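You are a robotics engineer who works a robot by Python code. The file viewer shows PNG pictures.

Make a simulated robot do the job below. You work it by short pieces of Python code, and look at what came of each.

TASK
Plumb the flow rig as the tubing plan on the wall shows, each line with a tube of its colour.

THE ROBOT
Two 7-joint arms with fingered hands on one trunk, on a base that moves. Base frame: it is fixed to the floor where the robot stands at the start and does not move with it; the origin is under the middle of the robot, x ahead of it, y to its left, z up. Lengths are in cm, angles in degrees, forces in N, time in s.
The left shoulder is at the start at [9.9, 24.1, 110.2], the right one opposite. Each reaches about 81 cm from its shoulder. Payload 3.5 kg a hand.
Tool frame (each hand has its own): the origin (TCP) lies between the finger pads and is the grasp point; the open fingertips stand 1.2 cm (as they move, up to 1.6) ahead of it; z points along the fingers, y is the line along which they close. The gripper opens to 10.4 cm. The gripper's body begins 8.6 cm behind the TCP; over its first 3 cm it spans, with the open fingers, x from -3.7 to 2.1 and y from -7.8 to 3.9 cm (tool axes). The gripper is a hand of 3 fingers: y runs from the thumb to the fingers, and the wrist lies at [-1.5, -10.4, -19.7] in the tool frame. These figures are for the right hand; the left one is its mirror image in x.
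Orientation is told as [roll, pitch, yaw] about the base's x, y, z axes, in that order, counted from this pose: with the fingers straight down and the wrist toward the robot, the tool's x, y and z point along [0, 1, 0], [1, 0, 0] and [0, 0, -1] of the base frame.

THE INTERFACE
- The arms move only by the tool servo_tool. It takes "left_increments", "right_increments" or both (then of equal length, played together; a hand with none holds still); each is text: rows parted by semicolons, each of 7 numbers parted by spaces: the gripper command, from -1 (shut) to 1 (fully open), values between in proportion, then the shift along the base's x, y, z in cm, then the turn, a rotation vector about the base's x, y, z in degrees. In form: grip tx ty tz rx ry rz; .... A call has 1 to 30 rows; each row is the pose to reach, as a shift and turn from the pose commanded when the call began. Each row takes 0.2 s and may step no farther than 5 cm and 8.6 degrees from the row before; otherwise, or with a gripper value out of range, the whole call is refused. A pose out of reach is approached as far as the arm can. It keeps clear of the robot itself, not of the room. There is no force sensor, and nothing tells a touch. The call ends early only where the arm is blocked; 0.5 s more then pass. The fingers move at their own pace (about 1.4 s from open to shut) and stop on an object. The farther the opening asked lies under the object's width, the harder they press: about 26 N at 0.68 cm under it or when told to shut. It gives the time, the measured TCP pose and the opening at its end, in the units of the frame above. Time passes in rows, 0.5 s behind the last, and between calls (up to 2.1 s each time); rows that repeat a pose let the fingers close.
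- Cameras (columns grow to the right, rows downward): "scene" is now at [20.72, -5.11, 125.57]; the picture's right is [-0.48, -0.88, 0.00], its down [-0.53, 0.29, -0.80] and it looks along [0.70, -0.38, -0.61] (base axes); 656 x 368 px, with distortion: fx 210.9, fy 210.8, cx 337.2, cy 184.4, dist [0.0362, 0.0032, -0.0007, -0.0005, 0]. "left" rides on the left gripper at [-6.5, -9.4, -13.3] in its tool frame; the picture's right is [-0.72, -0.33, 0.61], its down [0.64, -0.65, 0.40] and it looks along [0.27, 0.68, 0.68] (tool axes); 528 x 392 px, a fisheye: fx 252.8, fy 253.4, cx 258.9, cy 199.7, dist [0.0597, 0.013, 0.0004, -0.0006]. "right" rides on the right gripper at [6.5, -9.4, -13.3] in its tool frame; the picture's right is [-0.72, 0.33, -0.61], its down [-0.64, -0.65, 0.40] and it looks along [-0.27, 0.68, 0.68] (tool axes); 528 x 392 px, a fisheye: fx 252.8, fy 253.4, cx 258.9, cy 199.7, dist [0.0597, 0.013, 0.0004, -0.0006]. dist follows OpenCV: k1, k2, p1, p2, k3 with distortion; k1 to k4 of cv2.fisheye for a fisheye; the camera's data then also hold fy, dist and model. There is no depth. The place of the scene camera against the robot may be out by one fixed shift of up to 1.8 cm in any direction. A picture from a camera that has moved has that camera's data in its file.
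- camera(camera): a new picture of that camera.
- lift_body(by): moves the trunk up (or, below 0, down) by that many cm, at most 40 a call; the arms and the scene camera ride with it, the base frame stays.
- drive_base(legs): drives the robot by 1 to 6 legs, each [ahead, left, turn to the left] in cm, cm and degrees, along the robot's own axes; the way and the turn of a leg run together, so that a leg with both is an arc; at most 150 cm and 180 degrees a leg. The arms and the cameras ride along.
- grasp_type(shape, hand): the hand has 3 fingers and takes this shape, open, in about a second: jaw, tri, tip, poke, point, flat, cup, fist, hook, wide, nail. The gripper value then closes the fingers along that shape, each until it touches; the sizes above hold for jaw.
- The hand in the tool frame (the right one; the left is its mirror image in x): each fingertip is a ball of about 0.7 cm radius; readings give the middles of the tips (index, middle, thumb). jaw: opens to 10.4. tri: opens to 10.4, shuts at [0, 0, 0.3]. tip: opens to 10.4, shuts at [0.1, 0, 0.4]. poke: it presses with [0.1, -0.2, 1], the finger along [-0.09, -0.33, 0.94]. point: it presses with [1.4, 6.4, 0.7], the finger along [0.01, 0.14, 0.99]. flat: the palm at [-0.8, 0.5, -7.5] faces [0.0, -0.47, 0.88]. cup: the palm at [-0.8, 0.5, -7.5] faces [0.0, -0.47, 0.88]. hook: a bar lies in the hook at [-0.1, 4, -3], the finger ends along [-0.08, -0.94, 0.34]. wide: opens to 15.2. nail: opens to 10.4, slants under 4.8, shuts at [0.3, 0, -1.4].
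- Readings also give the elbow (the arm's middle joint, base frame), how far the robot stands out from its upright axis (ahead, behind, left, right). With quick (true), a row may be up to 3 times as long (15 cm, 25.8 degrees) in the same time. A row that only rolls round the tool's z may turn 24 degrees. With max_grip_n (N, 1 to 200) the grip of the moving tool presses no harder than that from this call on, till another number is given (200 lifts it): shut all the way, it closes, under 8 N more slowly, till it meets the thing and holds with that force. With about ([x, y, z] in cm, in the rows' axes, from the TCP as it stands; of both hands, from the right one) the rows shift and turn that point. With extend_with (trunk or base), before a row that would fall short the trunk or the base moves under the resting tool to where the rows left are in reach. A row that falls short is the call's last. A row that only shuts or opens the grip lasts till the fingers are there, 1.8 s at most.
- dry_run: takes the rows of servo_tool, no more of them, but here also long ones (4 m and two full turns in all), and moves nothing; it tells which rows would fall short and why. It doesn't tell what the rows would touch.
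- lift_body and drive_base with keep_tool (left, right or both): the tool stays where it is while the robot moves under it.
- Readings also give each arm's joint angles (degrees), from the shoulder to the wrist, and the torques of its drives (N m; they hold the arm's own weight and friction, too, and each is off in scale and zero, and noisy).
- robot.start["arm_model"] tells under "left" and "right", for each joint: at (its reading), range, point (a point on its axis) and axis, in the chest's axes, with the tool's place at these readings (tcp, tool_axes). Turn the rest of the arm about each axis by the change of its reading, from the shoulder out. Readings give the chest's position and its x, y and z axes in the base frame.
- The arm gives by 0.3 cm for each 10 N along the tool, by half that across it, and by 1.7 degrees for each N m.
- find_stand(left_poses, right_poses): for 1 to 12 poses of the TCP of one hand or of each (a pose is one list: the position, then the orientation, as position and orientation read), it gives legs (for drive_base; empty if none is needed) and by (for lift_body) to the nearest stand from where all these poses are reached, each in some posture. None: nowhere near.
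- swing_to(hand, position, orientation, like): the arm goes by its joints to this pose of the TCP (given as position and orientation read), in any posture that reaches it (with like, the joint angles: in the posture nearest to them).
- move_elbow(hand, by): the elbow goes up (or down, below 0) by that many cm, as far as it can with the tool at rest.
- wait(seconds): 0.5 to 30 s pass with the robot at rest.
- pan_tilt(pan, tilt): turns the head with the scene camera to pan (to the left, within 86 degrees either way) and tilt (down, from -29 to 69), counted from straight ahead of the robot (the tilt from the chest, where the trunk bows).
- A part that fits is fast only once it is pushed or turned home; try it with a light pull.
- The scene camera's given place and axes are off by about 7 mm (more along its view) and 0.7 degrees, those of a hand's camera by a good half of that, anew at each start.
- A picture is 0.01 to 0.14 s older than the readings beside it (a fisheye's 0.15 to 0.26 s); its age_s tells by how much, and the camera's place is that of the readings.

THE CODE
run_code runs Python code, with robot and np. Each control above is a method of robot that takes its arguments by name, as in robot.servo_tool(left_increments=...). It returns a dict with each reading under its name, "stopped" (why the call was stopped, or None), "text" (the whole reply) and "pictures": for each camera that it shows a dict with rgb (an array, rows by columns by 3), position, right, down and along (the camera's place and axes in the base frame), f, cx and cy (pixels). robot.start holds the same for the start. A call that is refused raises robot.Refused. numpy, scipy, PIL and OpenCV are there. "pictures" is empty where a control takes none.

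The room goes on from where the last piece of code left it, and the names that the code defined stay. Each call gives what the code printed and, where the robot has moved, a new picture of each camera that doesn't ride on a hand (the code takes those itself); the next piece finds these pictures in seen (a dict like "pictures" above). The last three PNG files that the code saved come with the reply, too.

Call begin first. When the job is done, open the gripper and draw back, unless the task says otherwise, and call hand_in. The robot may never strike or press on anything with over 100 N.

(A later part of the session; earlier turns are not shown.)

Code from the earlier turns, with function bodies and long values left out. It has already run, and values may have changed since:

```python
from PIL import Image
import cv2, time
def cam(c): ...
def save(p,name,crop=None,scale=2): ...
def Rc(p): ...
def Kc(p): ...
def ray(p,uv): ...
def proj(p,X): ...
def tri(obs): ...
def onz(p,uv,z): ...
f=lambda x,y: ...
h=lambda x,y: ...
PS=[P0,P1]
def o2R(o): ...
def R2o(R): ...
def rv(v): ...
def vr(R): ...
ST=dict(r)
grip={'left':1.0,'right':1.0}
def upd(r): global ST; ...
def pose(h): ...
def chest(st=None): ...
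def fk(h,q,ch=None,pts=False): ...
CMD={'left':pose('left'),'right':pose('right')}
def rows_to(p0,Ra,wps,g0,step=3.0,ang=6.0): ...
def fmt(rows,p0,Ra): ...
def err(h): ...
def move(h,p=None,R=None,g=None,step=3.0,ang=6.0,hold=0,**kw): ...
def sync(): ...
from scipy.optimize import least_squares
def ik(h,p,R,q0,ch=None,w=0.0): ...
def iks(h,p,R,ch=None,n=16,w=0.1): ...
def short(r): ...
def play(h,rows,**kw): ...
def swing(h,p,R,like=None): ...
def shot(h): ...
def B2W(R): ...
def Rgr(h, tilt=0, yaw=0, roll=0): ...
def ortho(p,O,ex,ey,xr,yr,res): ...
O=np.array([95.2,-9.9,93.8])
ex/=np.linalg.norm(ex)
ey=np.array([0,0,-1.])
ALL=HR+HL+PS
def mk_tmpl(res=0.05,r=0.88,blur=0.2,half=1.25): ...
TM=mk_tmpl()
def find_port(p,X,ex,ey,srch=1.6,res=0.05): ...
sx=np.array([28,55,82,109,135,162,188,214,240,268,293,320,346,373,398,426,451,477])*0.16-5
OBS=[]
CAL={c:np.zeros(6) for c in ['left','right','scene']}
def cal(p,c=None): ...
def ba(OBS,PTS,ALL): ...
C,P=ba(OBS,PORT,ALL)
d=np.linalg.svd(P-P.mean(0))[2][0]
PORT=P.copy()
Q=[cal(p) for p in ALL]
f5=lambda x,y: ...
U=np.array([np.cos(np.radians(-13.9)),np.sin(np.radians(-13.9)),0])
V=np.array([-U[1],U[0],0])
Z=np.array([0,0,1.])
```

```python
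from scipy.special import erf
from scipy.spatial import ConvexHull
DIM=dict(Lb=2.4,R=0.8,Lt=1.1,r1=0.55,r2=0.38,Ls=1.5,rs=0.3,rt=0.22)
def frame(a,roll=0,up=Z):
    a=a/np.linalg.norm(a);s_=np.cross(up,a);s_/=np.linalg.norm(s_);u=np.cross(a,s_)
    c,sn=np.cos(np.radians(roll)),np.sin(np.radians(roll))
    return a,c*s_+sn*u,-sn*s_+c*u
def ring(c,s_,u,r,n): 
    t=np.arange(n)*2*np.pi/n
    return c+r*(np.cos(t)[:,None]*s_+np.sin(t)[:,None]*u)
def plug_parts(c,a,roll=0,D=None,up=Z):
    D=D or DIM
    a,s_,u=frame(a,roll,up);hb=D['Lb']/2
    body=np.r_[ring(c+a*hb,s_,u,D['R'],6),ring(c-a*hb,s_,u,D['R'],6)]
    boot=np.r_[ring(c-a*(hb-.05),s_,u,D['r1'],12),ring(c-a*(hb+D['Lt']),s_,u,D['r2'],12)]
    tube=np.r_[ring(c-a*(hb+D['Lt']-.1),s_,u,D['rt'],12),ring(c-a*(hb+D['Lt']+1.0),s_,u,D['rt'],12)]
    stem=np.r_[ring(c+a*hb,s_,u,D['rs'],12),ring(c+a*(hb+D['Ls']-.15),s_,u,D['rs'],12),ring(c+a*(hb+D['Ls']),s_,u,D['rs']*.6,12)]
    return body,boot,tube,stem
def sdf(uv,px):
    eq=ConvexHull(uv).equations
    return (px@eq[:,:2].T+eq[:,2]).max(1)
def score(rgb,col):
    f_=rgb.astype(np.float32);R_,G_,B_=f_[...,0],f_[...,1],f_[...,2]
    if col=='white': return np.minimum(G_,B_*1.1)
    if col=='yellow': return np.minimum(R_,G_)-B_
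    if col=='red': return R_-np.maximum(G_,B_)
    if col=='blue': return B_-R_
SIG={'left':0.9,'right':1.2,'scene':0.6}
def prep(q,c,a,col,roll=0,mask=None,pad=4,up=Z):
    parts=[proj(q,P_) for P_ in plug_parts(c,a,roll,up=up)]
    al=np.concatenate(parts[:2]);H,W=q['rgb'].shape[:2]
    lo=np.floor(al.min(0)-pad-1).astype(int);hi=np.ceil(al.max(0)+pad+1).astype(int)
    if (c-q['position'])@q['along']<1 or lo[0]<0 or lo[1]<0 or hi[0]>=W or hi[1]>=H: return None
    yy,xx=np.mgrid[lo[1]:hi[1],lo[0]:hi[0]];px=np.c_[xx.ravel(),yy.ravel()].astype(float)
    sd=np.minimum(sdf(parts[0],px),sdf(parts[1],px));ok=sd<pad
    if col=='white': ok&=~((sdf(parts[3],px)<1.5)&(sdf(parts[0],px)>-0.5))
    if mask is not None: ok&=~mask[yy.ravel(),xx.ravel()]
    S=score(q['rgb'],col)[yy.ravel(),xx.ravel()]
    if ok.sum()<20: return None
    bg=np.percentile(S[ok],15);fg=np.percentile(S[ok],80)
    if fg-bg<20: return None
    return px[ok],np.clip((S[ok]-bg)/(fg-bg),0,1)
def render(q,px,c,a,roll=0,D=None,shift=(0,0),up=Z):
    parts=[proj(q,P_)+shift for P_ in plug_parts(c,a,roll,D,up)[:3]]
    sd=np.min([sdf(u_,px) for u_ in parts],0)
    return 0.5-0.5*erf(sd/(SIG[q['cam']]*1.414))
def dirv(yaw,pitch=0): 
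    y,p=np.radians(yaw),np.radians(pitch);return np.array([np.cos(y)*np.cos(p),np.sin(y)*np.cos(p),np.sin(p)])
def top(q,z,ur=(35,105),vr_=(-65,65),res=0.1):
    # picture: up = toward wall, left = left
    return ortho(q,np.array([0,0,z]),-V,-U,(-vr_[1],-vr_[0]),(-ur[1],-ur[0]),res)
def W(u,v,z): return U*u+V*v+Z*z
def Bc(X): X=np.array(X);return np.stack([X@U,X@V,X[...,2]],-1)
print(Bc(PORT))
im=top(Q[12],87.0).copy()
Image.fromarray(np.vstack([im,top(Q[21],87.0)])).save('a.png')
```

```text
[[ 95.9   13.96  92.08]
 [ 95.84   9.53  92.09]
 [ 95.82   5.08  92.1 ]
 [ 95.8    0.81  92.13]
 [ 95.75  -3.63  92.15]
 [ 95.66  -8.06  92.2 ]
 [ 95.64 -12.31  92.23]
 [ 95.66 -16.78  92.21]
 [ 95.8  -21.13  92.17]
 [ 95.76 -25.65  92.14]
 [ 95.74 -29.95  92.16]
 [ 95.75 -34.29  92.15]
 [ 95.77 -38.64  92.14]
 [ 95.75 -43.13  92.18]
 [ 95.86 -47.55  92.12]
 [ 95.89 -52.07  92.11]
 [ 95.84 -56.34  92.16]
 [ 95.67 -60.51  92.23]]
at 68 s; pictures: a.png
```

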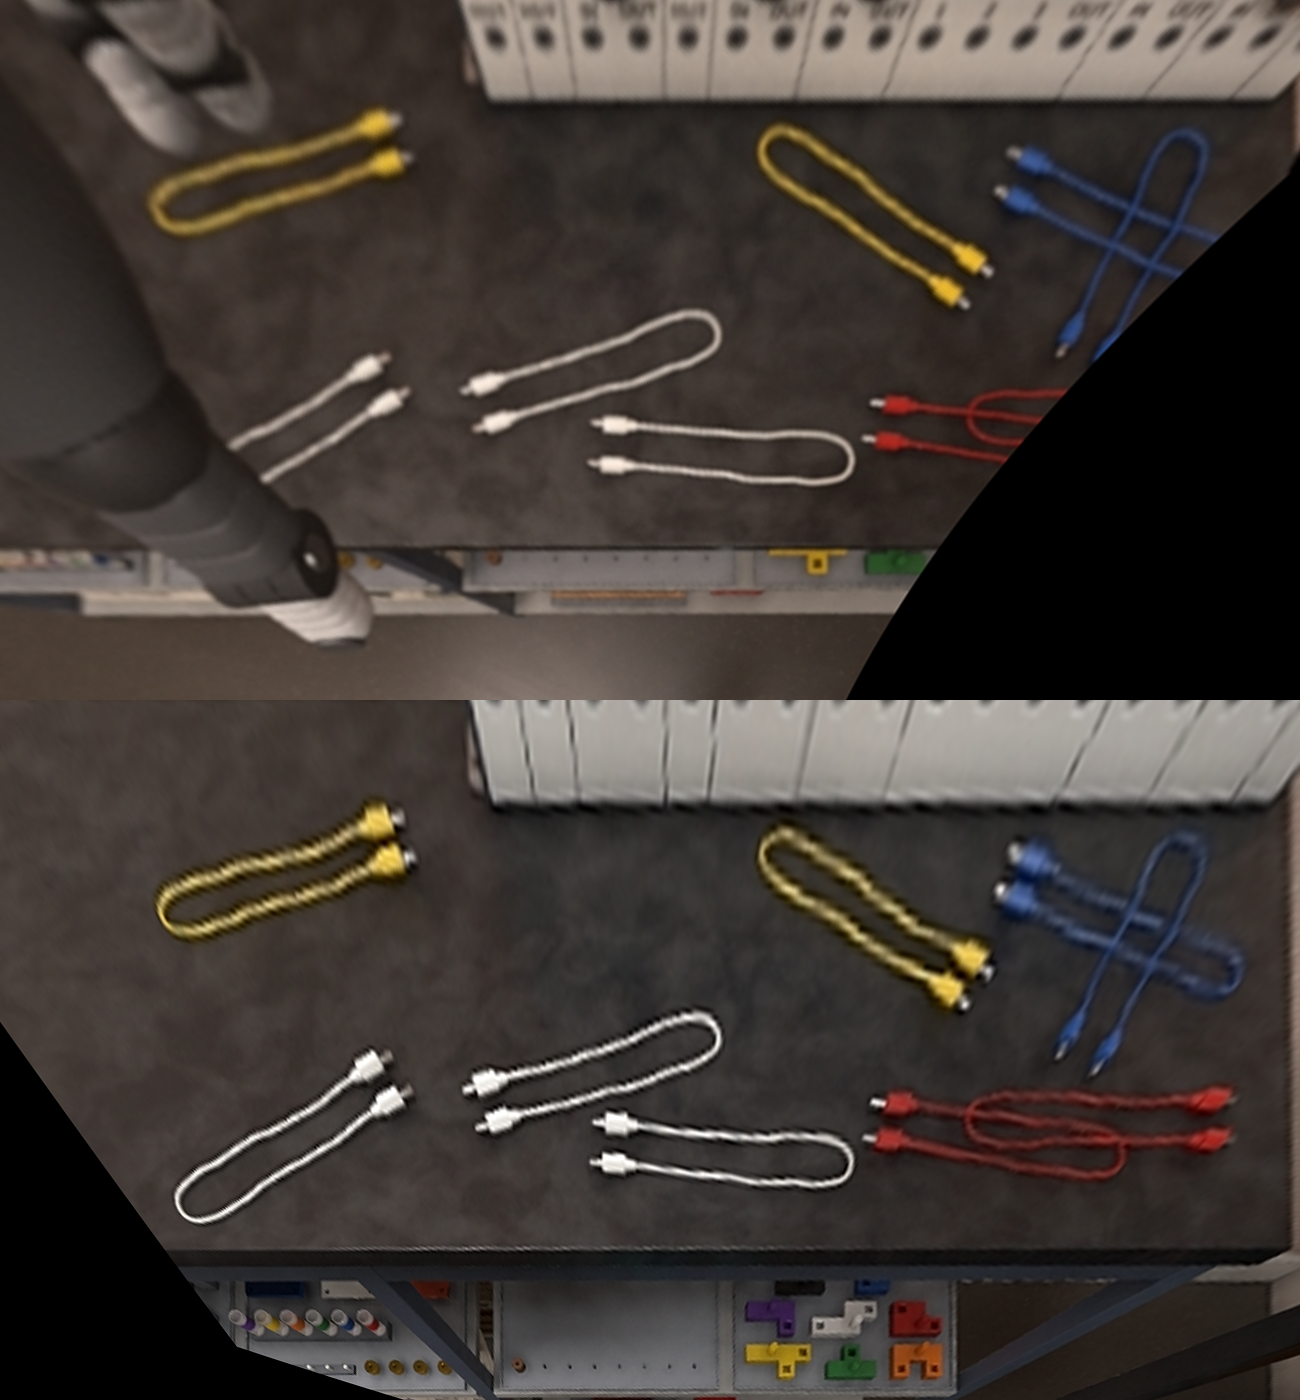

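```python
PL={'Y1a':(92.7,27.5,-77),'Y1b':(88.8,26.2,-77),'Y2a':(79.2,-32,-125),'Y2b':(75.8,-29.5,-125),
'W1a':(68.4,28,-58),'W1b':(64.8,26.3,-58),'W2a':(66.7,16.6,108),'W2b':(62.9,15.4,108),'W3a':(62.6,3.6,87),'W3b':(58.6,3.8,87),
'R1a':(64.6,-24.6,85),'R1b':(60.9,-23.9,85),'R2a':(65.1,-56.5,-87),'R2b':(61.2,-56.5,-87),
'B1a':(89.3,-38.2,70),'B1b':(85.1,-36.8,70),'B2a':(71.9,-42.2,155),'B2b':(70.6,-45.6,155)}
COL={'Y':'yellow','W':'white','R':'red','B':'blue'}
YAW=-13.9
names=list(PL)
PC={n:W(PL[n][0],PL[n][1],87.0) for n in names};PY={n:PL[n][2]+YAW for n in names}
# hand masks (open jaw)
mr=np.zeros((392,528),np.uint8)
cv2.fillPoly(mr,[np.array([(260,186),(290,158),(340,131),(380,132),(440,155),(528,170),(528,392),(450,392),(446,340),(400,305),(380,262),(310,305),(245,338),(215,343),(204,325),(235,288),(268,268),(282,235),(303,208),(280,212)])],1)
HM={'right':mr>0}
ml=np.zeros((392,528),np.uint8)
cv2.fillPoly(ml,[np.array([(256,188),(228,160),(175,134),(140,136),(80,158),(0,185),(0,392),(62,392),(66,338),(115,310),(135,266),(205,314),(265,340),(300,348),(314,335),(305,305),(255,275),(240,240),(212,212),(236,214)])],1)
HM['left']=ml>0;HM['scene']=None
def fit2d(q,c,a,col,mask):
    sh=np.zeros(2)
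    cc=c.copy()
    for it,pad in enumerate([7,4,3]):
        if mask is not None:
            uv=proj(q,np.concatenate(plug_parts(cc,a)[:2])).round().astype(int)
            if (uv<0).any() or (uv[:,0]>=528).any() or (uv[:,1]>=392).any() or mask[uv[:,1],uv[:,0]].any(): return None
        pr_=prep(q,cc,a,col,0,mask,pad if q['cam']!='scene' else pad*.6)
        if pr_ is None: return None
        px,S=pr_
        s_=least_squares(lambda x:render(q,px,cc,a,shift=x-10)-S,[10.,10.],diff_step=1e-2,max_nfev=10)
        uv=proj(q,cc)+s_.x-10
        cc=q['position']+ray(q,uv)*np.linalg.norm(cc-q['position'])
    return uv,np.sqrt(np.mean(s_.fun**2))
def collect():
    O2=[]
    for i,q in enumerate(Q):
        if i in (1,): continue
        line=[]
        for j,n in enumerate(names):
            f_=fit2d(q,PC[n],dirv(PY[n]),COL[n[0]],HM[q['cam']])
            if f_ and f_[1]<0.2: O2.append((i,18+j,f_[0]));line.append('%s:%.2f'%(n,f_[1]))
        print(i,' '.join(line))
    return O2
t=time.time();O2=collect();print(time.time()-t)
OB1=[o for o in OBS if o[0]!=1 and (o[0],o[1]) not in [(3,0),(5,3),(13,3),(18,2)]]
C,P=ba(OB1+O2,np.r_[PORT,[PC[n] for n in names]],ALL);print(C);print(Bc(P))
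```

```text
0 Y2a:0.15 Y2b:0.13 W1a:0.11 W1b:0.11 W2a:0.10 W2b:0.10 W3a:0.10 W3b:0.10 R1a:0.12 R1b:0.11 B1b:0.17 B2a:0.13
2 Y2a:0.08 W1a:0.13 W1b:0.13 W2a:0.11 W2b:0.11 W3a:0.11 W3b:0.13 B1b:0.15
3 W1a:0.15 W1b:0.16 W2a:0.13 W2b:0.13 W3a:0.13 W3b:0.14
4 Y2a:0.07 W1a:0.12 W1b:0.12 W2a:0.09 W2b:0.10 W3a:0.10 W3b:0.09 R1b:0.07 B1a:0.10 B1b:0.11
5 W1a:0.17 W1b:0.18 W2b:0.16 W3a:0.17
6 W1b:0.20 W2a:0.15 W2b:0.16
7 Y2b:0.14
8 Y2a:0.14 Y2b:0.17 B1a:0.14 B1b:0.18 B2a:0.17 B2b:0.17
9 Y2a:0.19 B1a:0.18
10 Y2a:0.16 Y2b:0.18 B1a:0.13 B1b:0.15
11 Y2a:0.10 Y2b:0.12 W2a:0.09 W3a:0.12 W3b:0.11 R1a:0.10 R1b:0.11 B1b:0.11 B2a:0.14 B2b:0.17
12 Y1b:0.19 Y2a:0.11 Y2b:0.12 W1a:0.10 W1b:0.12 W2a:0.11 W2b:0.10 W3a:0.09 W3b:0.08 R1a:0.09 R1b:0.08 B1a:0.13 B1b:0.15 B2a:0.13
13 W2a:0.09 W2b:0.10 W3a:0.10 W3b:0.10 R1a:0.16 R1b:0.18 B2a:0.18
14 W2a:0.14 W2b:0.17 W3a:0.17 W3b:0.20 R1a:0.14 R1b:0.16 R2b:0.20 B2a:0.11 B2b:0.17
15 B1b:0.19
16 
17 
18 R1a:0.17
19 R1a:0.14 R1b:0.19 B2a:0.20
20 Y1a:0.13 W2a:0.10 W2b:0.12 W3a:0.11 W3b:0.11 R1a:0.17 R1b:0.15
21 Y2a:0.20 Y2b:0.16 W3a:0.19 R1a:0.09 R1b:0.10 R2a:0.08 R2b:0.10 B2a:0.13 B2b:0.14
22 Y1a:0.19 Y1b:0.16 Y2a:0.10 Y2b:0.11 W2a:0.20 R1a:0.17 R1b:0.18 R2a:0.16 R2b:0.17 B1b:0.18 B2a:0.15 B2b:0.19
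23 W1a:0.19 W1b:0.19 W2a:0.20
24 Y2a:0.20 R1a:0.19 R1b:0.20 R2a:0.19
25 Y2a:0.16 Y2b:0.18 R1a:0.13 R1b:0.15 R2a:0.07 R2b:0.09 B2a:0.14 B2b:0.15
26 
27 Y1a:0.17 Y1b:0.17 Y2a:0.12 Y2b:0.11 W1b:0.18 W2a:0.17 W2b:0.18 W3a:0.17 W3b:0.18 R1a:0.08 R1b:0.09 R2a:0.09 R2b:0.09 B2a:0.11 B2b:0.13
44.250165700912476
0 right 23 [0.05 0.3 ] 0.27 1.24
2 right 17 [-0.79 -0.02] 0.68 1.68
3 right 9 [ 1.33 -0.26] 1.54 2.19
4 right 15 [-0.05  0.37] 0.32 1.74
5 right 5 [-0.94  0.74] 0.8 2.84
6 right 7 [-0.4  -0.08] 0.37 0.74
7 right 15 [-0.22 -0.38] 0.38 1.43
8 right 18 [0.82 0.64] 1.27 1.6
9 right 12 [-0.19 -0.61] 0.61 2.07
10 right 19 [0.22 0.05] 0.31 0.7
11 right 20 [-0.06 -0.49] 0.49 1.57
12 left 32 [ 0.02 -0.25] 0.29 2.04
13 left 18 [-0.17 -0.15] 0.32 0.46
14 left 26 [0.06 0.26] 0.38 0.76
15 left 17 [ 0.12 -0.09] 0.29 0.37
16 left 7 [0.05 0.03] 0.13 0.21
17 left 13 [ 0.38 -0.34] 0.42 0.92
18 left 5 [-0.17  0.68] 0.86 0.97
19 left 13 [-0.16  0.14] 0.3 0.6
20 left 16 [-0.14  0.44] 0.45 0.98
21 scene 27 [-0.07 -0.02] 0.19 0.47
22 scene 30 [-0.08 -0.01] 0.18 0.54
23 scene 10 [-0.36 -0.06] 0.23 1.35
25 scene 17 [-0.05 -0.06] 0.18 0.58
27 scene 31 [0.36 0.16] 0.37 0.83
24 scene 4 [ 0.02 -0.35] 0.4 0.62
{'left': array([-0.81,  0.27, -0.38,  0.33, -0.13,  0.55]), 'right': array([ 0.04,  0.15,  0.13, -0.11,  0.27, -0.08]), 'scene': array([-0.33, -0.42, -0.05,  0.92, -0.01, -1.14, -0.54,  0.53, -0.63])}
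[[ 95.71  13.95  92.1 ]
 [ 95.68   9.55  92.12]
 [ 95.69   5.12  92.13]
 [ 95.7    0.85  92.15]
 [ 95.69  -3.57  92.13]
 [ 95.62  -7.98  92.17]
 [ 95.65 -12.25  92.18]
 [ 95.67 -16.73  92.16]
 [ 95.81 -21.08  92.11]
 [ 95.81 -25.61  92.08]
 [ 95.81 -29.95  92.08]
 [ 95.83 -34.3   92.06]
 [ 95.85 -38.66  92.06]
 [ 95.81 -43.12  92.12]
 [ 95.91 -47.54  92.06]
 [ 95.94 -52.08  92.04]
 [ 95.87 -56.34  92.1 ]
 [ 95.65 -60.46  92.17]
 [ 92.6   27.16  86.97]
 [ 88.36  25.98  87.33]
 [ 79.22 -31.96  86.99]
 [ 75.97 -29.56  87.04]
 [ 68.26  28.29  87.08]
 [ 64.81  26.06  87.22]
 [ 66.74  16.53  87.01]
 [ 62.97  15.24  87.06]
 [ 62.66   3.52  87.02]
 [ 58.68   3.71  87.  ]
 [ 64.46 -24.63  87.17]
 [ 60.89 -23.77  87.14]
 [ 65.2  -56.01  86.85]
 [ 61.18 -55.89  86.9 ]
 [ 89.09 -38.25  86.78]
 [ 85.11 -36.91  86.85]
 [ 72.22 -42.25  86.83]
 [ 70.29 -45.77  86.85]]
at 68 s; pictures: none, as the robot has not moved
```

```python
CAL.update(C);PORT=P[:18].copy();Q=[cal(p) for p in ALL]
for j,n in enumerate(names): PC[n]=P[18+j].copy(); PC[n][2]=87.0
def draw(q,c,a,roll=0,sc=8,half=45,up=Z,extra=None,D=None):
    u0=proj(q,c);lo=(u0-half).astype(int)
    M=np.array([[sc,0,-lo[0]*sc+sc/2-.5],[0,sc,-lo[1]*sc+sc/2-.5]],float)
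    im=cv2.warpAffine(q['rgb'],M,(2*half*sc,2*half*sc),flags=cv2.INTER_CUBIC)
    for P_ in plug_parts(c,a,roll,D,up):
        uv=proj(q,P_)@M[:,:2].T+M[:,2]
        cv2.polylines(im,[cv2.convexHull((uv*16).astype(np.int32))],True,(0,255,0),1,cv2.LINE_AA,4)
    for P_ in (extra or []):
        uv=proj(q,P_)@M[:,:2].T+M[:,2]
        cv2.polylines(im,[(uv*16).astype(np.int32)],True,(255,0,255),1,cv2.LINE_AA,4)
    return im
cases=[(17,'W3a'),(17,'W2b'),(18,'W2a'),(18,'W2b'),(18,'W3b'),(5,'W3a'),(5,'W3b'),(14,'W3b')]
keys=['Lb','R','Lt','r1','r2','rt']
ims=[]
for i,n in cases:
    q=Q[i];c0=PC[n]
    x=np.r_[0,0,PY[n],0,[DIM[k] for k in keys]]
    for it in range(2):
        px,S=prep(q,c0+np.r_[x[:2],0],dirv(x[2]),'white',x[3],None,5)
        def fun(y):
            y=y-100
            D=dict(DIM);D.update(zip(keys,y[4:]))
            return np.r_[render(q,px,c0+np.r_[y[:2],0],dirv(y[2]),y[3],D)-S,y[3]*0.05]
        s_=least_squares(fun,x+100,diff_step=1e-4,max_nfev=15);x=s_.x-100
    print(i,n,x,np.sqrt(np.mean(s_.fun**2)).round(3))
    D=dict(DIM);D.update(zip(keys,x[4:]))
    ims.append(draw(q,c0+np.r_[x[:2],0],dirv(x[2]),x[3],sc=4,D=D))
Image.fromarray(np.vstack([np.hstack(ims[:4]),np.hstack(ims[4:])])).save('a.png')
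```

```text
17 W3a [ 0.01  0.03 73.   -1.8   2.21  0.73  0.99  0.47  0.31  0.18] 0.054
17 W2b [-0.08  0.13 95.12 -1.23  1.95  0.75  1.15  0.46  0.34  0.19] 0.09
18 W2a [-0.22  0.09 94.6  -2.3   2.09  0.75  0.99  0.48  0.3   0.19] 0.071
18 W2b [-0.19  0.11 95.02  2.87  2.08  0.74  1.01  0.49  0.3   0.19] 0.085
18 W3b [-0.11  0.08 72.77 13.02  1.62  0.78  1.6   0.62  0.18  0.21] 0.133
5 W3a [ 0.27  0.22 72.4   2.33  1.98  0.77  1.52  0.57  0.22  0.21] 0.057
5 W3b [ 0.28  0.26 72.83 -2.67  2.07  0.71  1.6   0.55  0.19  0.22] 0.058
14 W3b [-0.02 -0.04 72.64  4.62  1.9   0.77  1.32  0.58  0.24  0.22] 0.089
at 68 s; pictures: a.png
```

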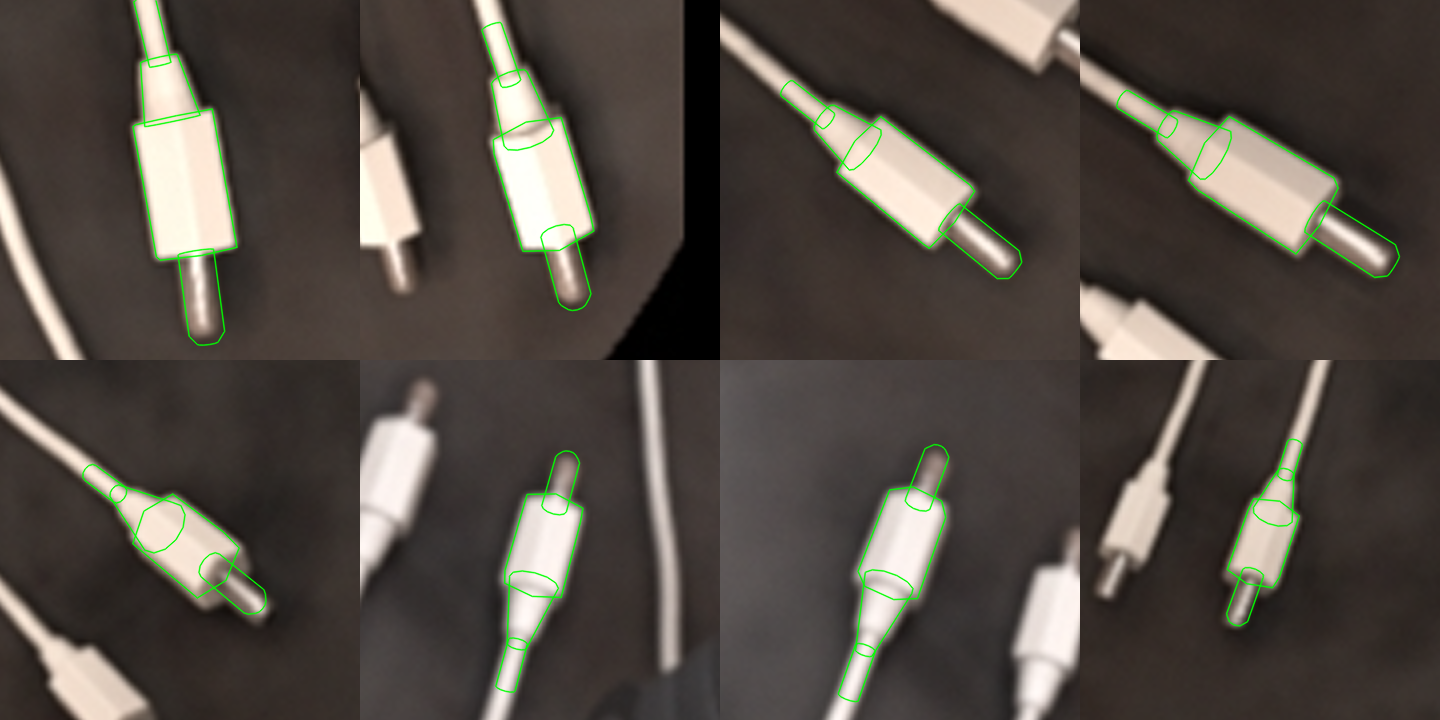

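```python
DIM.update(Lb=2.2,R=0.75,Lt=1.0,r1=0.48,r2=0.31,Ls=1.4,rs=0.28,rt=0.19)
TZ=86.35
print(PS[-1]['position'],ST['chest position'])
move('right',W(42,-4,122),Rgr('right',20,-10))
print(ST['right_joint angles'])
r=upd(robot.pan_tilt(pan=0,tilt=20))
def gr(h,g,n=1,**kw): return play(h,[(g,*CMD[h])]*n,**kw)
ims=[];ims2=[]
for shp in ['jaw','tri','tip','nail']:
    upd(robot.grasp_type(shape=shp,hand='right'));grip['right']=1
    for g in [-0.5,-0.72,-1]:
        gr('right',g);print(shp,g,ST['right_width'],ST['right_fingertips'])
        if g==-0.72:
            p=shot('scene');p['heading']=-14.4;q=cal(p);u0=proj(q,pose('right')[0]).astype(int)
            ims.append(cv2.resize(p['rgb'][max(u0[1]-110,0):u0[1]+30,u0[0]-70:u0[0]+90],None,fx=4,fy=4,interpolation=cv2.INTER_CUBIC))
            ims2.append(shot('right')['rgb'])
Image.fromarray(np.vstack([np.hstack(ims[:2]),np.hstack(ims[2:])])).save('a.png')
Image.fromarray(np.vstack([np.hstack(ims2[:2]),np.hstack(ims2[2:])])).save('b.png')
```

```text
[ 16.96  -7.25 134.34] [4.9, -1.26, 118.62]
[119.3, 32.9, -68.4, 111.2, 99.5, -76.7, -1.1]
jaw -0.5 2.56 [[0.7, 1.94, 0.39], [-1.1, 2.02, 0.4], [0.08, -2.16, 0.3]]
jaw -0.72 1.51 [[0.53, 1.41, 0.43], [-1.1, 1.52, 0.44], [0.0, -1.52, 0.3]]
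jaw -1 0.04 [[0.48, 0.24, 0.4], [-1.07, 0.17, 0.27], [-0.11, -0.46, 0.23]]
tri -0.5 2.5 [[0.94, 1.99, 0.34], [-0.93, 1.94, 0.45], [0.04, -1.94, 0.32]]
tri -0.72 1.41 [[0.73, 1.12, 0.25], [-0.91, 1.33, 0.3], [0.08, -0.92, 0.22]]
tri -1 0.01 [[0.91, 0.3, 0.42], [-0.76, 0.3, 0.29], [0.01, -0.45, 0.25]]
tip -0.5 2.45 [[0.16, 1.84, 0.41], [-0.84, -0.41, -4.7], [-0.02, -2.06, 0.3]]
tip -0.72 1.29 [[0.15, 0.69, 0.2], [-0.9, -0.38, -4.89], [0.06, -0.88, 0.15]]
tip -1 0.02 [[0.19, 0.1, 0.39], [-0.97, -0.49, -4.98], [-0.19, -0.51, 0.34]]
nail -0.5 2.7 [[0.21, 1.98, -1.44], [-0.91, -0.38, -4.67], [0.27, -2.14, -1.53]]
nail -0.72 1.4 [[0.37, 1.4, -1.39], [-0.8, -0.33, -4.75], [0.26, -1.5, -1.5]]
nail -1 0.0 [[0.41, 0.44, -1.27], [-0.87, -0.44, -4.67], [0.19, -0.63, -1.51]]
at 93 s; pictures: scene, a.png, b.png
```

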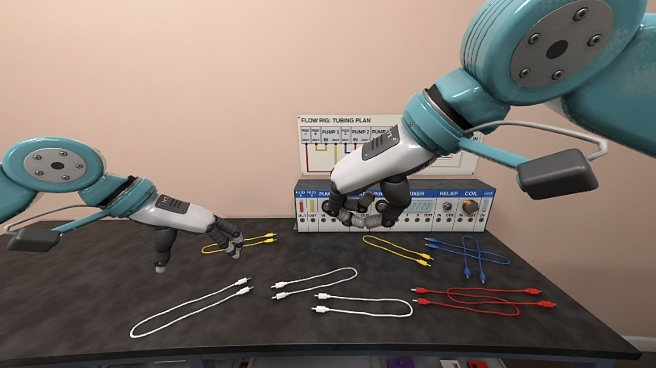

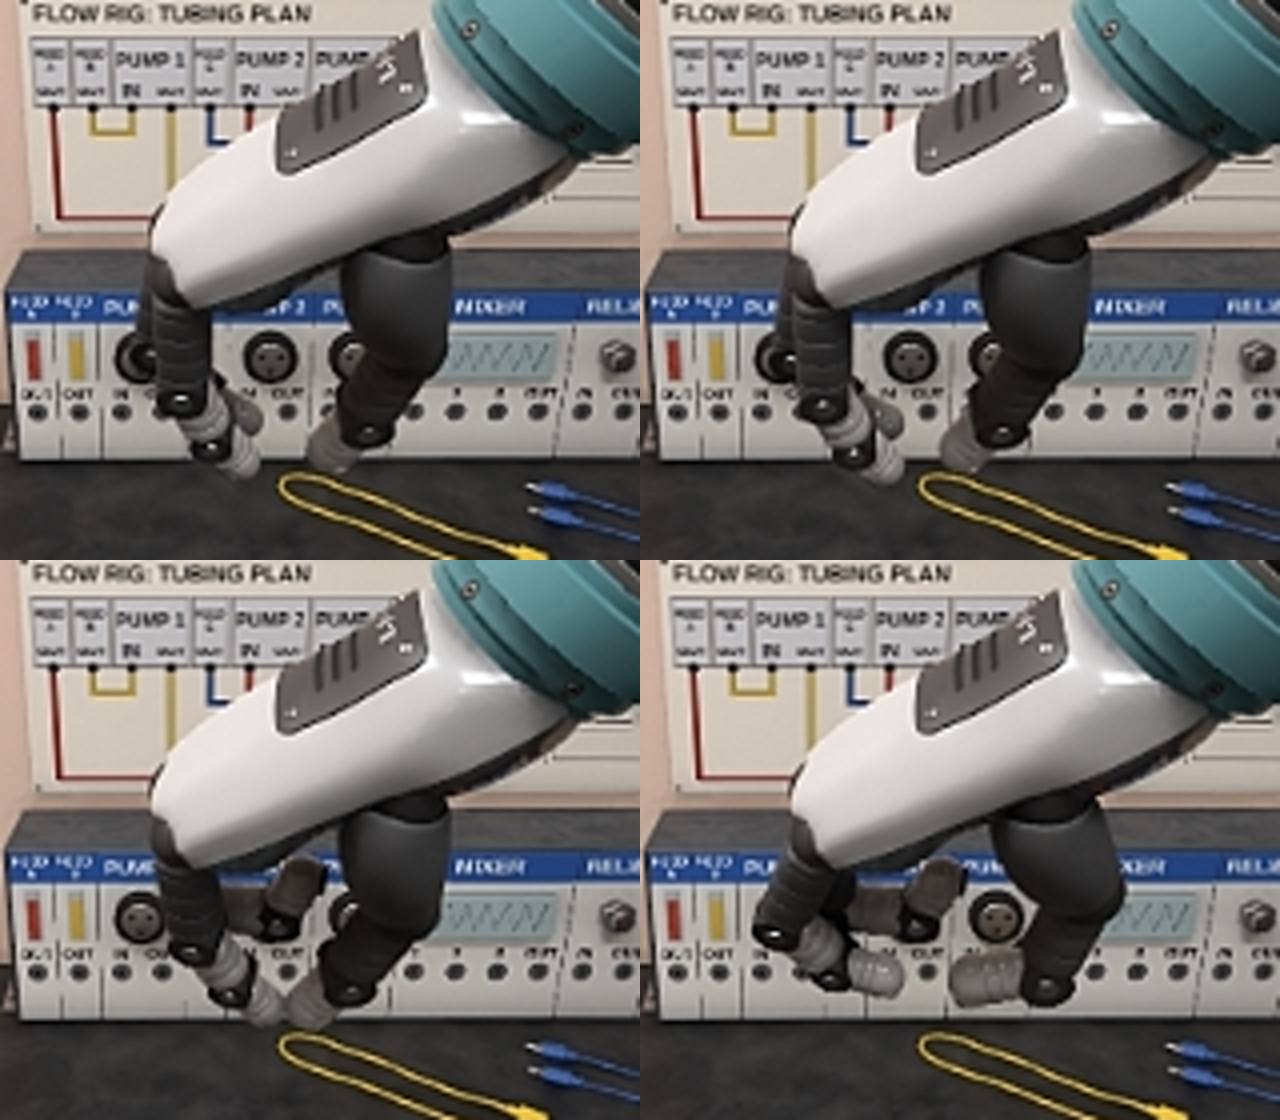

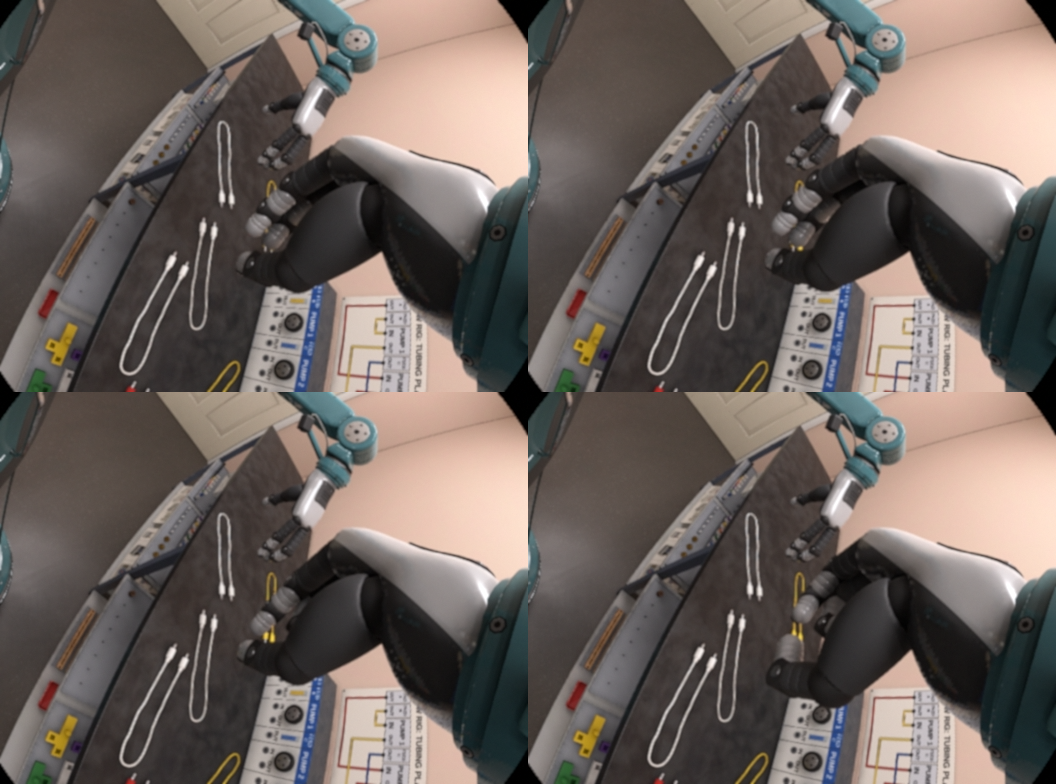

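```python
save(ALL[9],'a.png',(160,140,270,250),9)
save(ALL[8],'b.png',(160,220,330,392),6)
def cr(q,X,half=30,sc=8):
    u0=proj(q,X);lo=(u0-half).astype(int)
    M=np.array([[sc,0,-lo[0]*sc+sc/2-.5],[0,sc,-lo[1]*sc+sc/2-.5]],float)
    return cv2.warpAffine(q['rgb'],M,(2*half*sc,2*half*sc),flags=cv2.INTER_CUBIC)
ims=[]
for i in [9,11,7,14,19,25]:
    q=Q[i];im=ortho(q,W(95.8,-54.3,92.1),-V,-Z,(-9,11),(-13,3),0.04).copy()
    for d_,c_ in [(0,(255,0,0)),(2,(0,255,0)),(3,(0,255,255)),(4,(255,255,0))]:
        X=ring(W(95.8-d_,-54.3,98.6),V,Z,2.3,40)
        dd=X-q['position'];t_=(95.8-q['position']@U)/(dd@U);Y=q['position']+dd*t_[:,None]
        uv=np.c_[(-(Y@V+54.3)+9)/0.04,(-(Y[:,2]-92.1)+13)/0.04]
        cv2.polylines(im,[uv.astype(np.int32)],True,c_,1)
    ims.append(im)
Image.fromarray(np.vstack([np.hstack(ims[:3]),np.hstack(ims[3:])])).save('a.png')
```

```text
at 93 s; pictures: b.png, a.png
```

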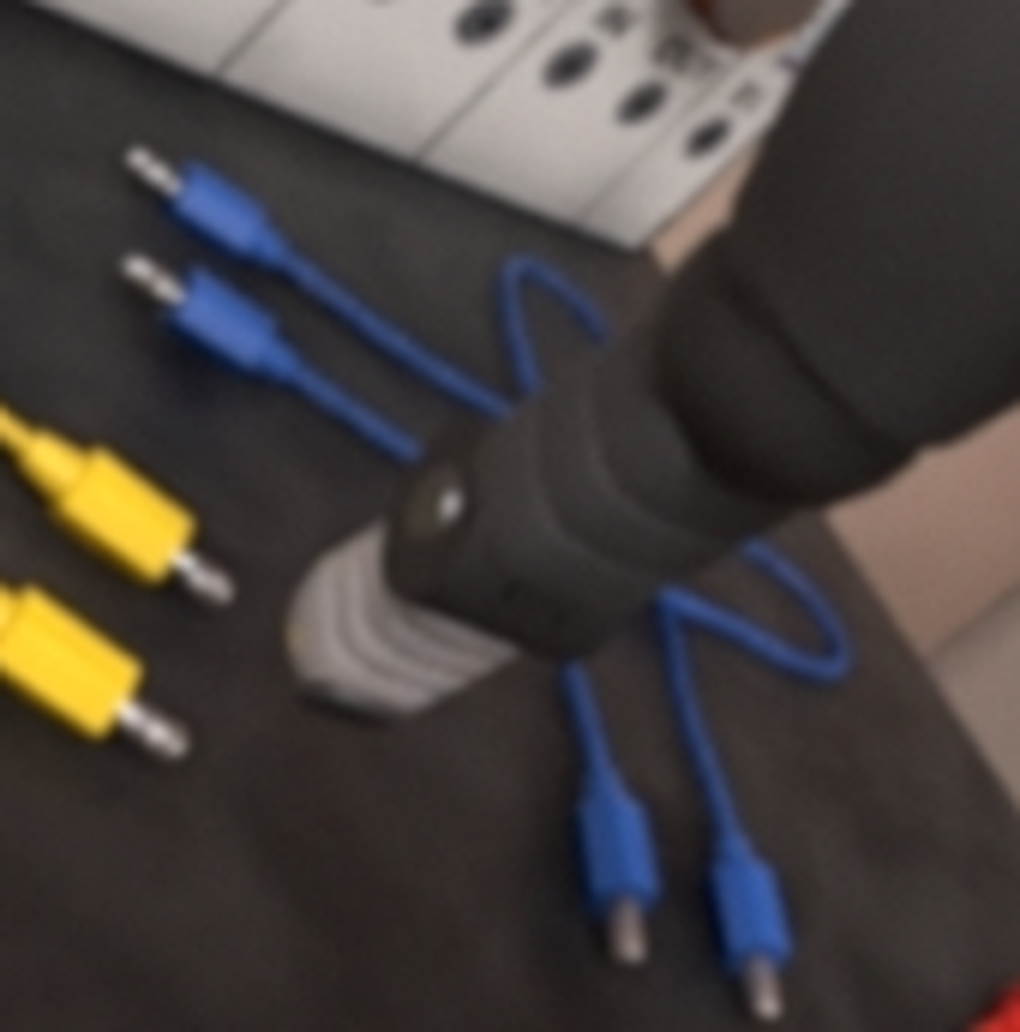

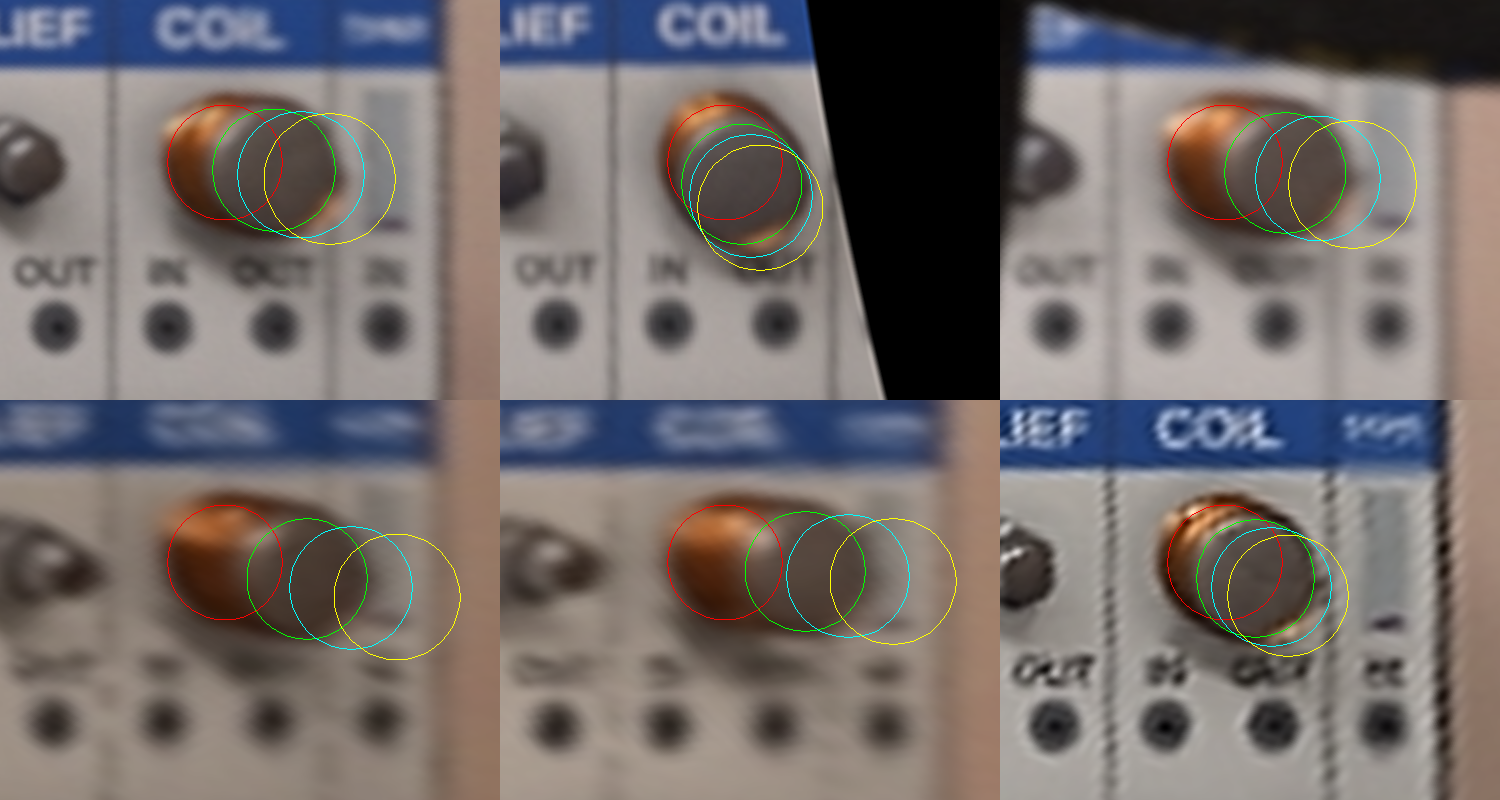

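```python
print('side table leg foot',Bc(onz(Q[21],(466,331),0)), 'corner',[Bc(onz(Q[21],(571,178),z)) for z in (75,85)])
print('corner tri',tri([(Q[21],(571,177)),(Q[27],(524,204)),(Q[25],(339,98))]))
print('bench leg foot',Bc(onz(Q[21],(438,312),0)),Bc(onz(Q[24],(455,208),0)),Bc(onz(Q[24],(283,212),0)))
print('base',Bc([*ST['robot x, y, heading'][:2],0]))
TILT=40
def Rp(h,yaw,tilt=None,roll=0): return Rgr(h,TILT if tilt is None else tilt,yaw,roll)
def ch_at(ub,vb,hd=0,z=110.6):
    x=np.interp(z,[100,110.6,118.6],[11.5,7.9,5.0]);pt=np.interp(z,[100,110.6,118.6],[18.5,12.8,8.2])
    Rh=rv([0,0,YAW+hd]);return W(ub,vb,0)+Rh@np.array([x,0,z]),Rh@rv([0,pt,0])
for z in [104,110.6,118.6]:
  ch=ch_at(20,-12,0,z)
  for nm,p_,R_ in [('pick',W(79.2,-32,87.3),Rp('right',-125)),('p11',W(94.4,-30,92.1),Rp('right',0))]:
    print(z,nm)
    for q,e,m in iks('right',p_,R_,ch,n=10)[:3]: print('   ',q.round(0),round(m),Bc(fk('right',q,ch,pts=True)[2][3]))
```

```text
side table leg foot [ 44.11 -72.91  -0.  ] corner [array([  64.57, -105.07,   75.  ]), array([ 55.69, -84.37,  85.  ])]
corner tri (array([ 30.84, -76.79,  93.71]), [array([ 0.6, -0.5]), array([1.3, 0.1]), array([-0.9,  0.8])])
bench leg foot [ 54.78 -64.72   0.  ] [ 56.15 -67.96   0.  ] [55.43 34.58  0.  ]
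base [0.04 0.42 0.  ]
104 pick
    [ 129.    5. -127.   76.  -94.  102.  -99.] 13 [ 60.57 -36.55 113.69]
    [  67.  -22.   -9.   76.  -69. -115.    4.] 0 [ 55.17 -24.1   87.92]
    [ 119.   11. -109.   76.   69. -115.   78.] 0 [ 61.7  -39.18 108.9 ]
104 p11
    [ 99.  36. -67.  68.  96. -56. -77.] 59 [ 58.07 -51.46 101.38]
    [ 96.  34. -60.  68. -89.  60. 103.] 55 [ 58.24 -50.91 100.  ]
    [113.  38. -92.  68. -65.  45.  99.] 55 [ 57.55 -52.19 106.22]
110.6 pick
    [ 115.    3. -127.   66. -101.   99. -100.] 16 [ 59.8  -35.31 114.69]
    [ 106.    8. -111.   66.   63. -109.   77.] 6 [ 60.11 -37.34 111.02]
    [  61.  -18.  -13.   66.  -59. -111.   17.] 4 [ 52.98 -26.15  93.27]
110.6 p11
    [102.  33. -93.  59. -60.  41.  88.] 54 [ 56.66 -50.15 109.61]
    [ 84.  28. -53.  59. -94.  58.  94.] 51 [ 56.56 -48.32 102.81]
    [ 76.  20. -30.  59.  69. -69. -89.] 43 [ 56.7  -45.24  99.54]
118.6 pick
    [  94.   -3. -124.   44. -111.   94. -107.] 20 [ 56.78 -32.04 114.57]
    [  85.    1.  -98.   44. -138.  103. -113.] 12 [ 56.24 -33.48 110.88]
    [  83.    1.  -95.   44.   38. -104.   66.] 11 [ 56.12 -33.52 110.42]
118.6 p11
    [ 87.  22. -88.  36. -51.  42.  68.] 34 [ 55.59 -44.46 112.96]
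    [ 78.  18. -54.  36. -86.  52.  73.] 34 [ 55.09 -43.4  109.71]
    [  72.   11.  -20.   36.   63.  -62. -109.] 34 [ 54.9  -40.62 107.47]
at 93 s; pictures: none, as the robot has not moved
```

```python
def basepose():
    x,y,hd=ST['robot x, y, heading'];b=Bc([x,y,0]);return b[0],b[1],hd-YAW
def drive_to(u,v,hd=0,**kw):
    x,y,h0=ST['robot x, y, heading'];T=W(u,v,0)-np.array([x,y,0]);d=rv([0,0,-h0])@T
    dh=hd+YAW-h0
    legs=[[float(d[0]),float(d[1]),0]]
    if abs(dh)>1.5: legs.append([0,0,float(dh)])
    r=upd(robot.drive_base(legs=legs,**kw));sync();print('base',np.round(basepose(),1));return r
def shot(h):
    r=upd(robot.camera(camera=h)); p=r['pictures'][h]
    p['tool']=pose(h) if h!='scene' else None; p['cam']=h; p['heading']=ST['robot x, y, heading'][2]
    return p
upd(robot.grasp_type(shape='tip',hand='right'));grip['right']=1
upd(robot.grasp_type(shape='tip',hand='left'));grip['left']=1
drive_to(20,-14)
move('left',W(65,15,120),Rp('left',20,20))
upd(robot.lift_body(by=-6));sync()
for q,e,m in iks('right',W(68,-30,108),Rp('right',-60),n=10)[:4]: print('   ',q.round(0),round(m))
upd(robot.pan_tilt(pan=-5,tilt=35))
print(ST['right_joint angles'],Bc(pose('right')[0]),Bc(pose('left')[0]),ST['chest position'])
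```

```text
base [ 19.7 -15.   -0.9]
    [ 136.   32.  -99.  128. -112.   92. -130.] 16
    [ 117.   32.  -80.  128. -120.  108. -138.] 7
    [ -50.  147.   88.  128. -114.   98. -133.] 0
    [-51. 147.  88. 128.  65. -98.  47.] 0
[109.2, 25.9, -49.6, 114.9, 91.2, -92.5, 4.0] [ 61.75 -19.16 115.86] [ 64.95  14.92 114.18] [22.71, -20.97, 112.68]
at 102 s; pictures: scene
```

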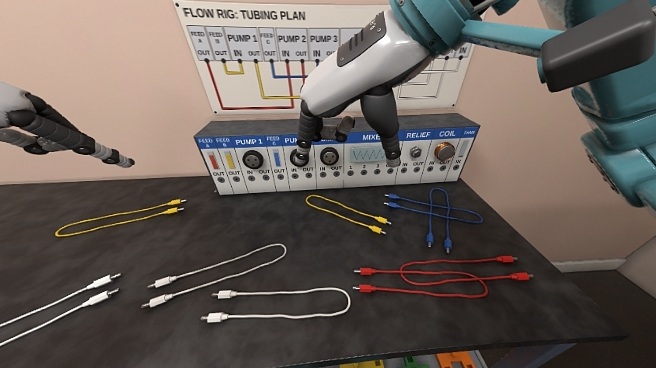

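```python
sol=iks('right',W(70,-28,112),Rp('right',0,30),n=14)
for q,e,m in sol[:6]: print('   ',q.round(0),round(m))
q=[s_[0] for s_ in sol if s_[0][5]>0 and s_[0][0]>50][0]
swing('right',W(70,-28,112),Rp('right',0,30),like=q)
```

```text
[128.  52. -87. 112. -72.  59. 144.] 28
    [ 97.  43. -48. 112. -88.  82. 149.] 23
    [ 89.  36. -36. 112.  87. -92. -31.] 23
    [-28. 132.  62. 112. 125. -43. -46.] 15
    [  81.   23.  -21.  112.   77. -108.  -34.] 7
    [ -8. 146.  33. 112. -17.  30. 104.] 1
right [129.5, 51.9, -89.6, 112.2, -70.6, 57.4, 143.5] [61.29, -44.01, 111.97] [-30.2, -0.2, 76.1] elbow [30.75, -70.65, 121.95]
at 109 s; pictures: scene
```

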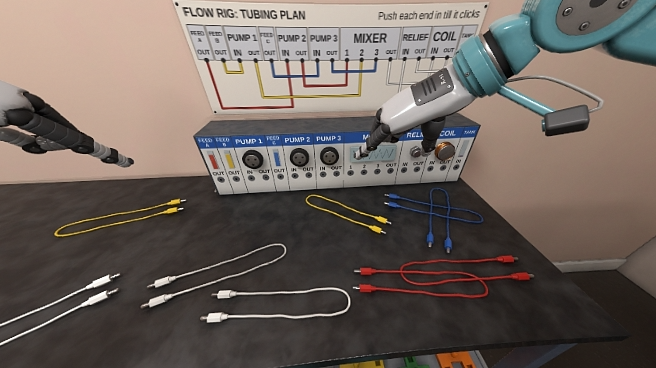

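```python
GP={'right':np.array([0.07,-0.1,0.35]),'left':np.array([-0.07,-0.1,0.35])}
def tcp_for(h,X,R): return np.array(X)-R@GP[h]
def byaw(n): return PY[n]-YAW
GO=-0.48
move('right',W(76,-32,100),Rp('right',-60),g=GO)
print(ST['right_joint angles'])
R_=Rp('right',-125)
move('right',tcp_for('right',PC['Y2a']+Z*5,R_),R_)
print(ST['right_joint angles'],ST['right_elbow'],ST['right_fingertips'],err('right'))
upd(robot.wait(seconds=0.5))
p=shot('right');q=cal(p);save(p,'r.png')
Image.fromarray(draw(q,PC['Y2a'],dirv(PY['Y2a']))).save('a.png')
```

```text
Traceback (most recent call last):
  File "code26", line 6, in <module>
    move('right',W(76,-32,100),Rp('right',-60),g=GO)
    ~~~~^^^^^^^^^^^^^^^^^^^^^^^^^^^^^^^^^^^^^^^^^^^^
  File "code6", line 48, in move
    return play(h,rows,**kw)
  File "code9", line 10, in play
    CMD[h]=pose(h); raise RuntimeError('short/stop: %s %s'%(r.get('stopped'),short(r)))
                    ^^^^^^^^^^^^^^^^^^^^^^^^^^^^^^^^^^^^^^^^^^^^^^^^^^^^^^^^^^^^^^^^^^^
RuntimeError: short/stop: None [('right hand out of reach, approached as far as the arm can', 'row 11 (row 11: joint 5, 7 at its end (1 is at the shoulder); short by 1.2 cm and 6.0 degrees)')]
at 113 s; pictures: scene
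```

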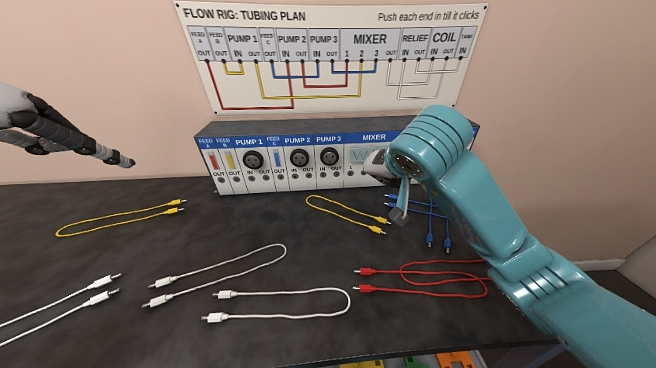

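```python
def dry(h,wps):
    rows=[(grip[h],np.array(w[0],float),w[1]) for w in wps]
    rr=rows_to(*CMD[h],wps,grip[h],step=15,ang=30)
    r=robot.dry_run(**{h+'_increments':fmt(rr[:30],*CMD[h])})
    return r['text'].split('\n'+h+' fingertips')[0]
print(ST['right_joint angles'],Bc(pose('right')[0]))
p_,R_=pose('right')
move('right',W(70,-30,110),Rp('right',-20,30))
swing('right',W(70,-30,110),Rp('right',-20,30),like=[110,40,-70,112,90,-75,-5])
R_=Rp('right',-125)
print(dry('right',[(W(76,-32,100),Rp('right',-60)),(tcp_for('right',PC['Y2a']+Z*5,R_),R_),(tcp_for('right',PC['Y2a'],R_),R_)]))
```

```text
[66.8, 18.3, -37.5, 119.5, -163.4, 112.6, 172.5] [ 75.63 -31.86 101.14]
right [108.5, 50.1, -65.1, 121.0, 82.5, -75.7, -7.1] [60.73, -45.97, 109.92] [-30.2, -0.1, 56.1] elbow [33.3, -70.54, 115.92]
every row is in reach
at 120 s; pictures: scene
```

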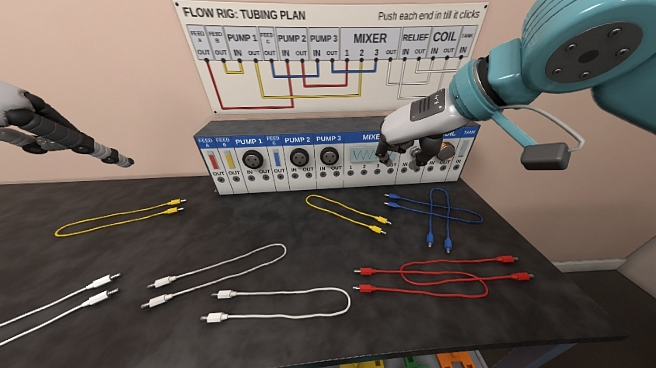

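```python
move('right',W(76,-32,100),Rp('right',-60),g=GO)
print(ST['right_joint angles'],ST['right_elbow'])
R_=Rp('right',-125)
move('right',tcp_for('right',PC['Y2a']+Z*5,R_),R_)
print(ST['right_joint angles'],ST['right_elbow'],ST['right_fingertips'],err('right'))
upd(robot.wait(seconds=0.5))
p=shot('right');q=cal(p);save(p,'r.png')
Image.fromarray(draw(q,PC['Y2a'],dirv(PY['Y2a']))).save('a.png')
```

```text
[102.4, 35.4, -83.7, 118.2, 41.1, -95.9, 32.9] [40.3, -66.17, 113.33]
[103.3, 0.7, -102.8, 55.7, 57.1, -113.1, 69.3] [48.28, -50.04, 112.56] [[-0.01, 2.0, 0.34], [-0.87, -0.44, -4.67], [0.02, -2.15, 0.33]] (array([-0.02,  0.07, -0.07]), array([ 0.02,  0.28, -0.3 ]))
at 125 s; pictures: scene, r.png, a.png
```

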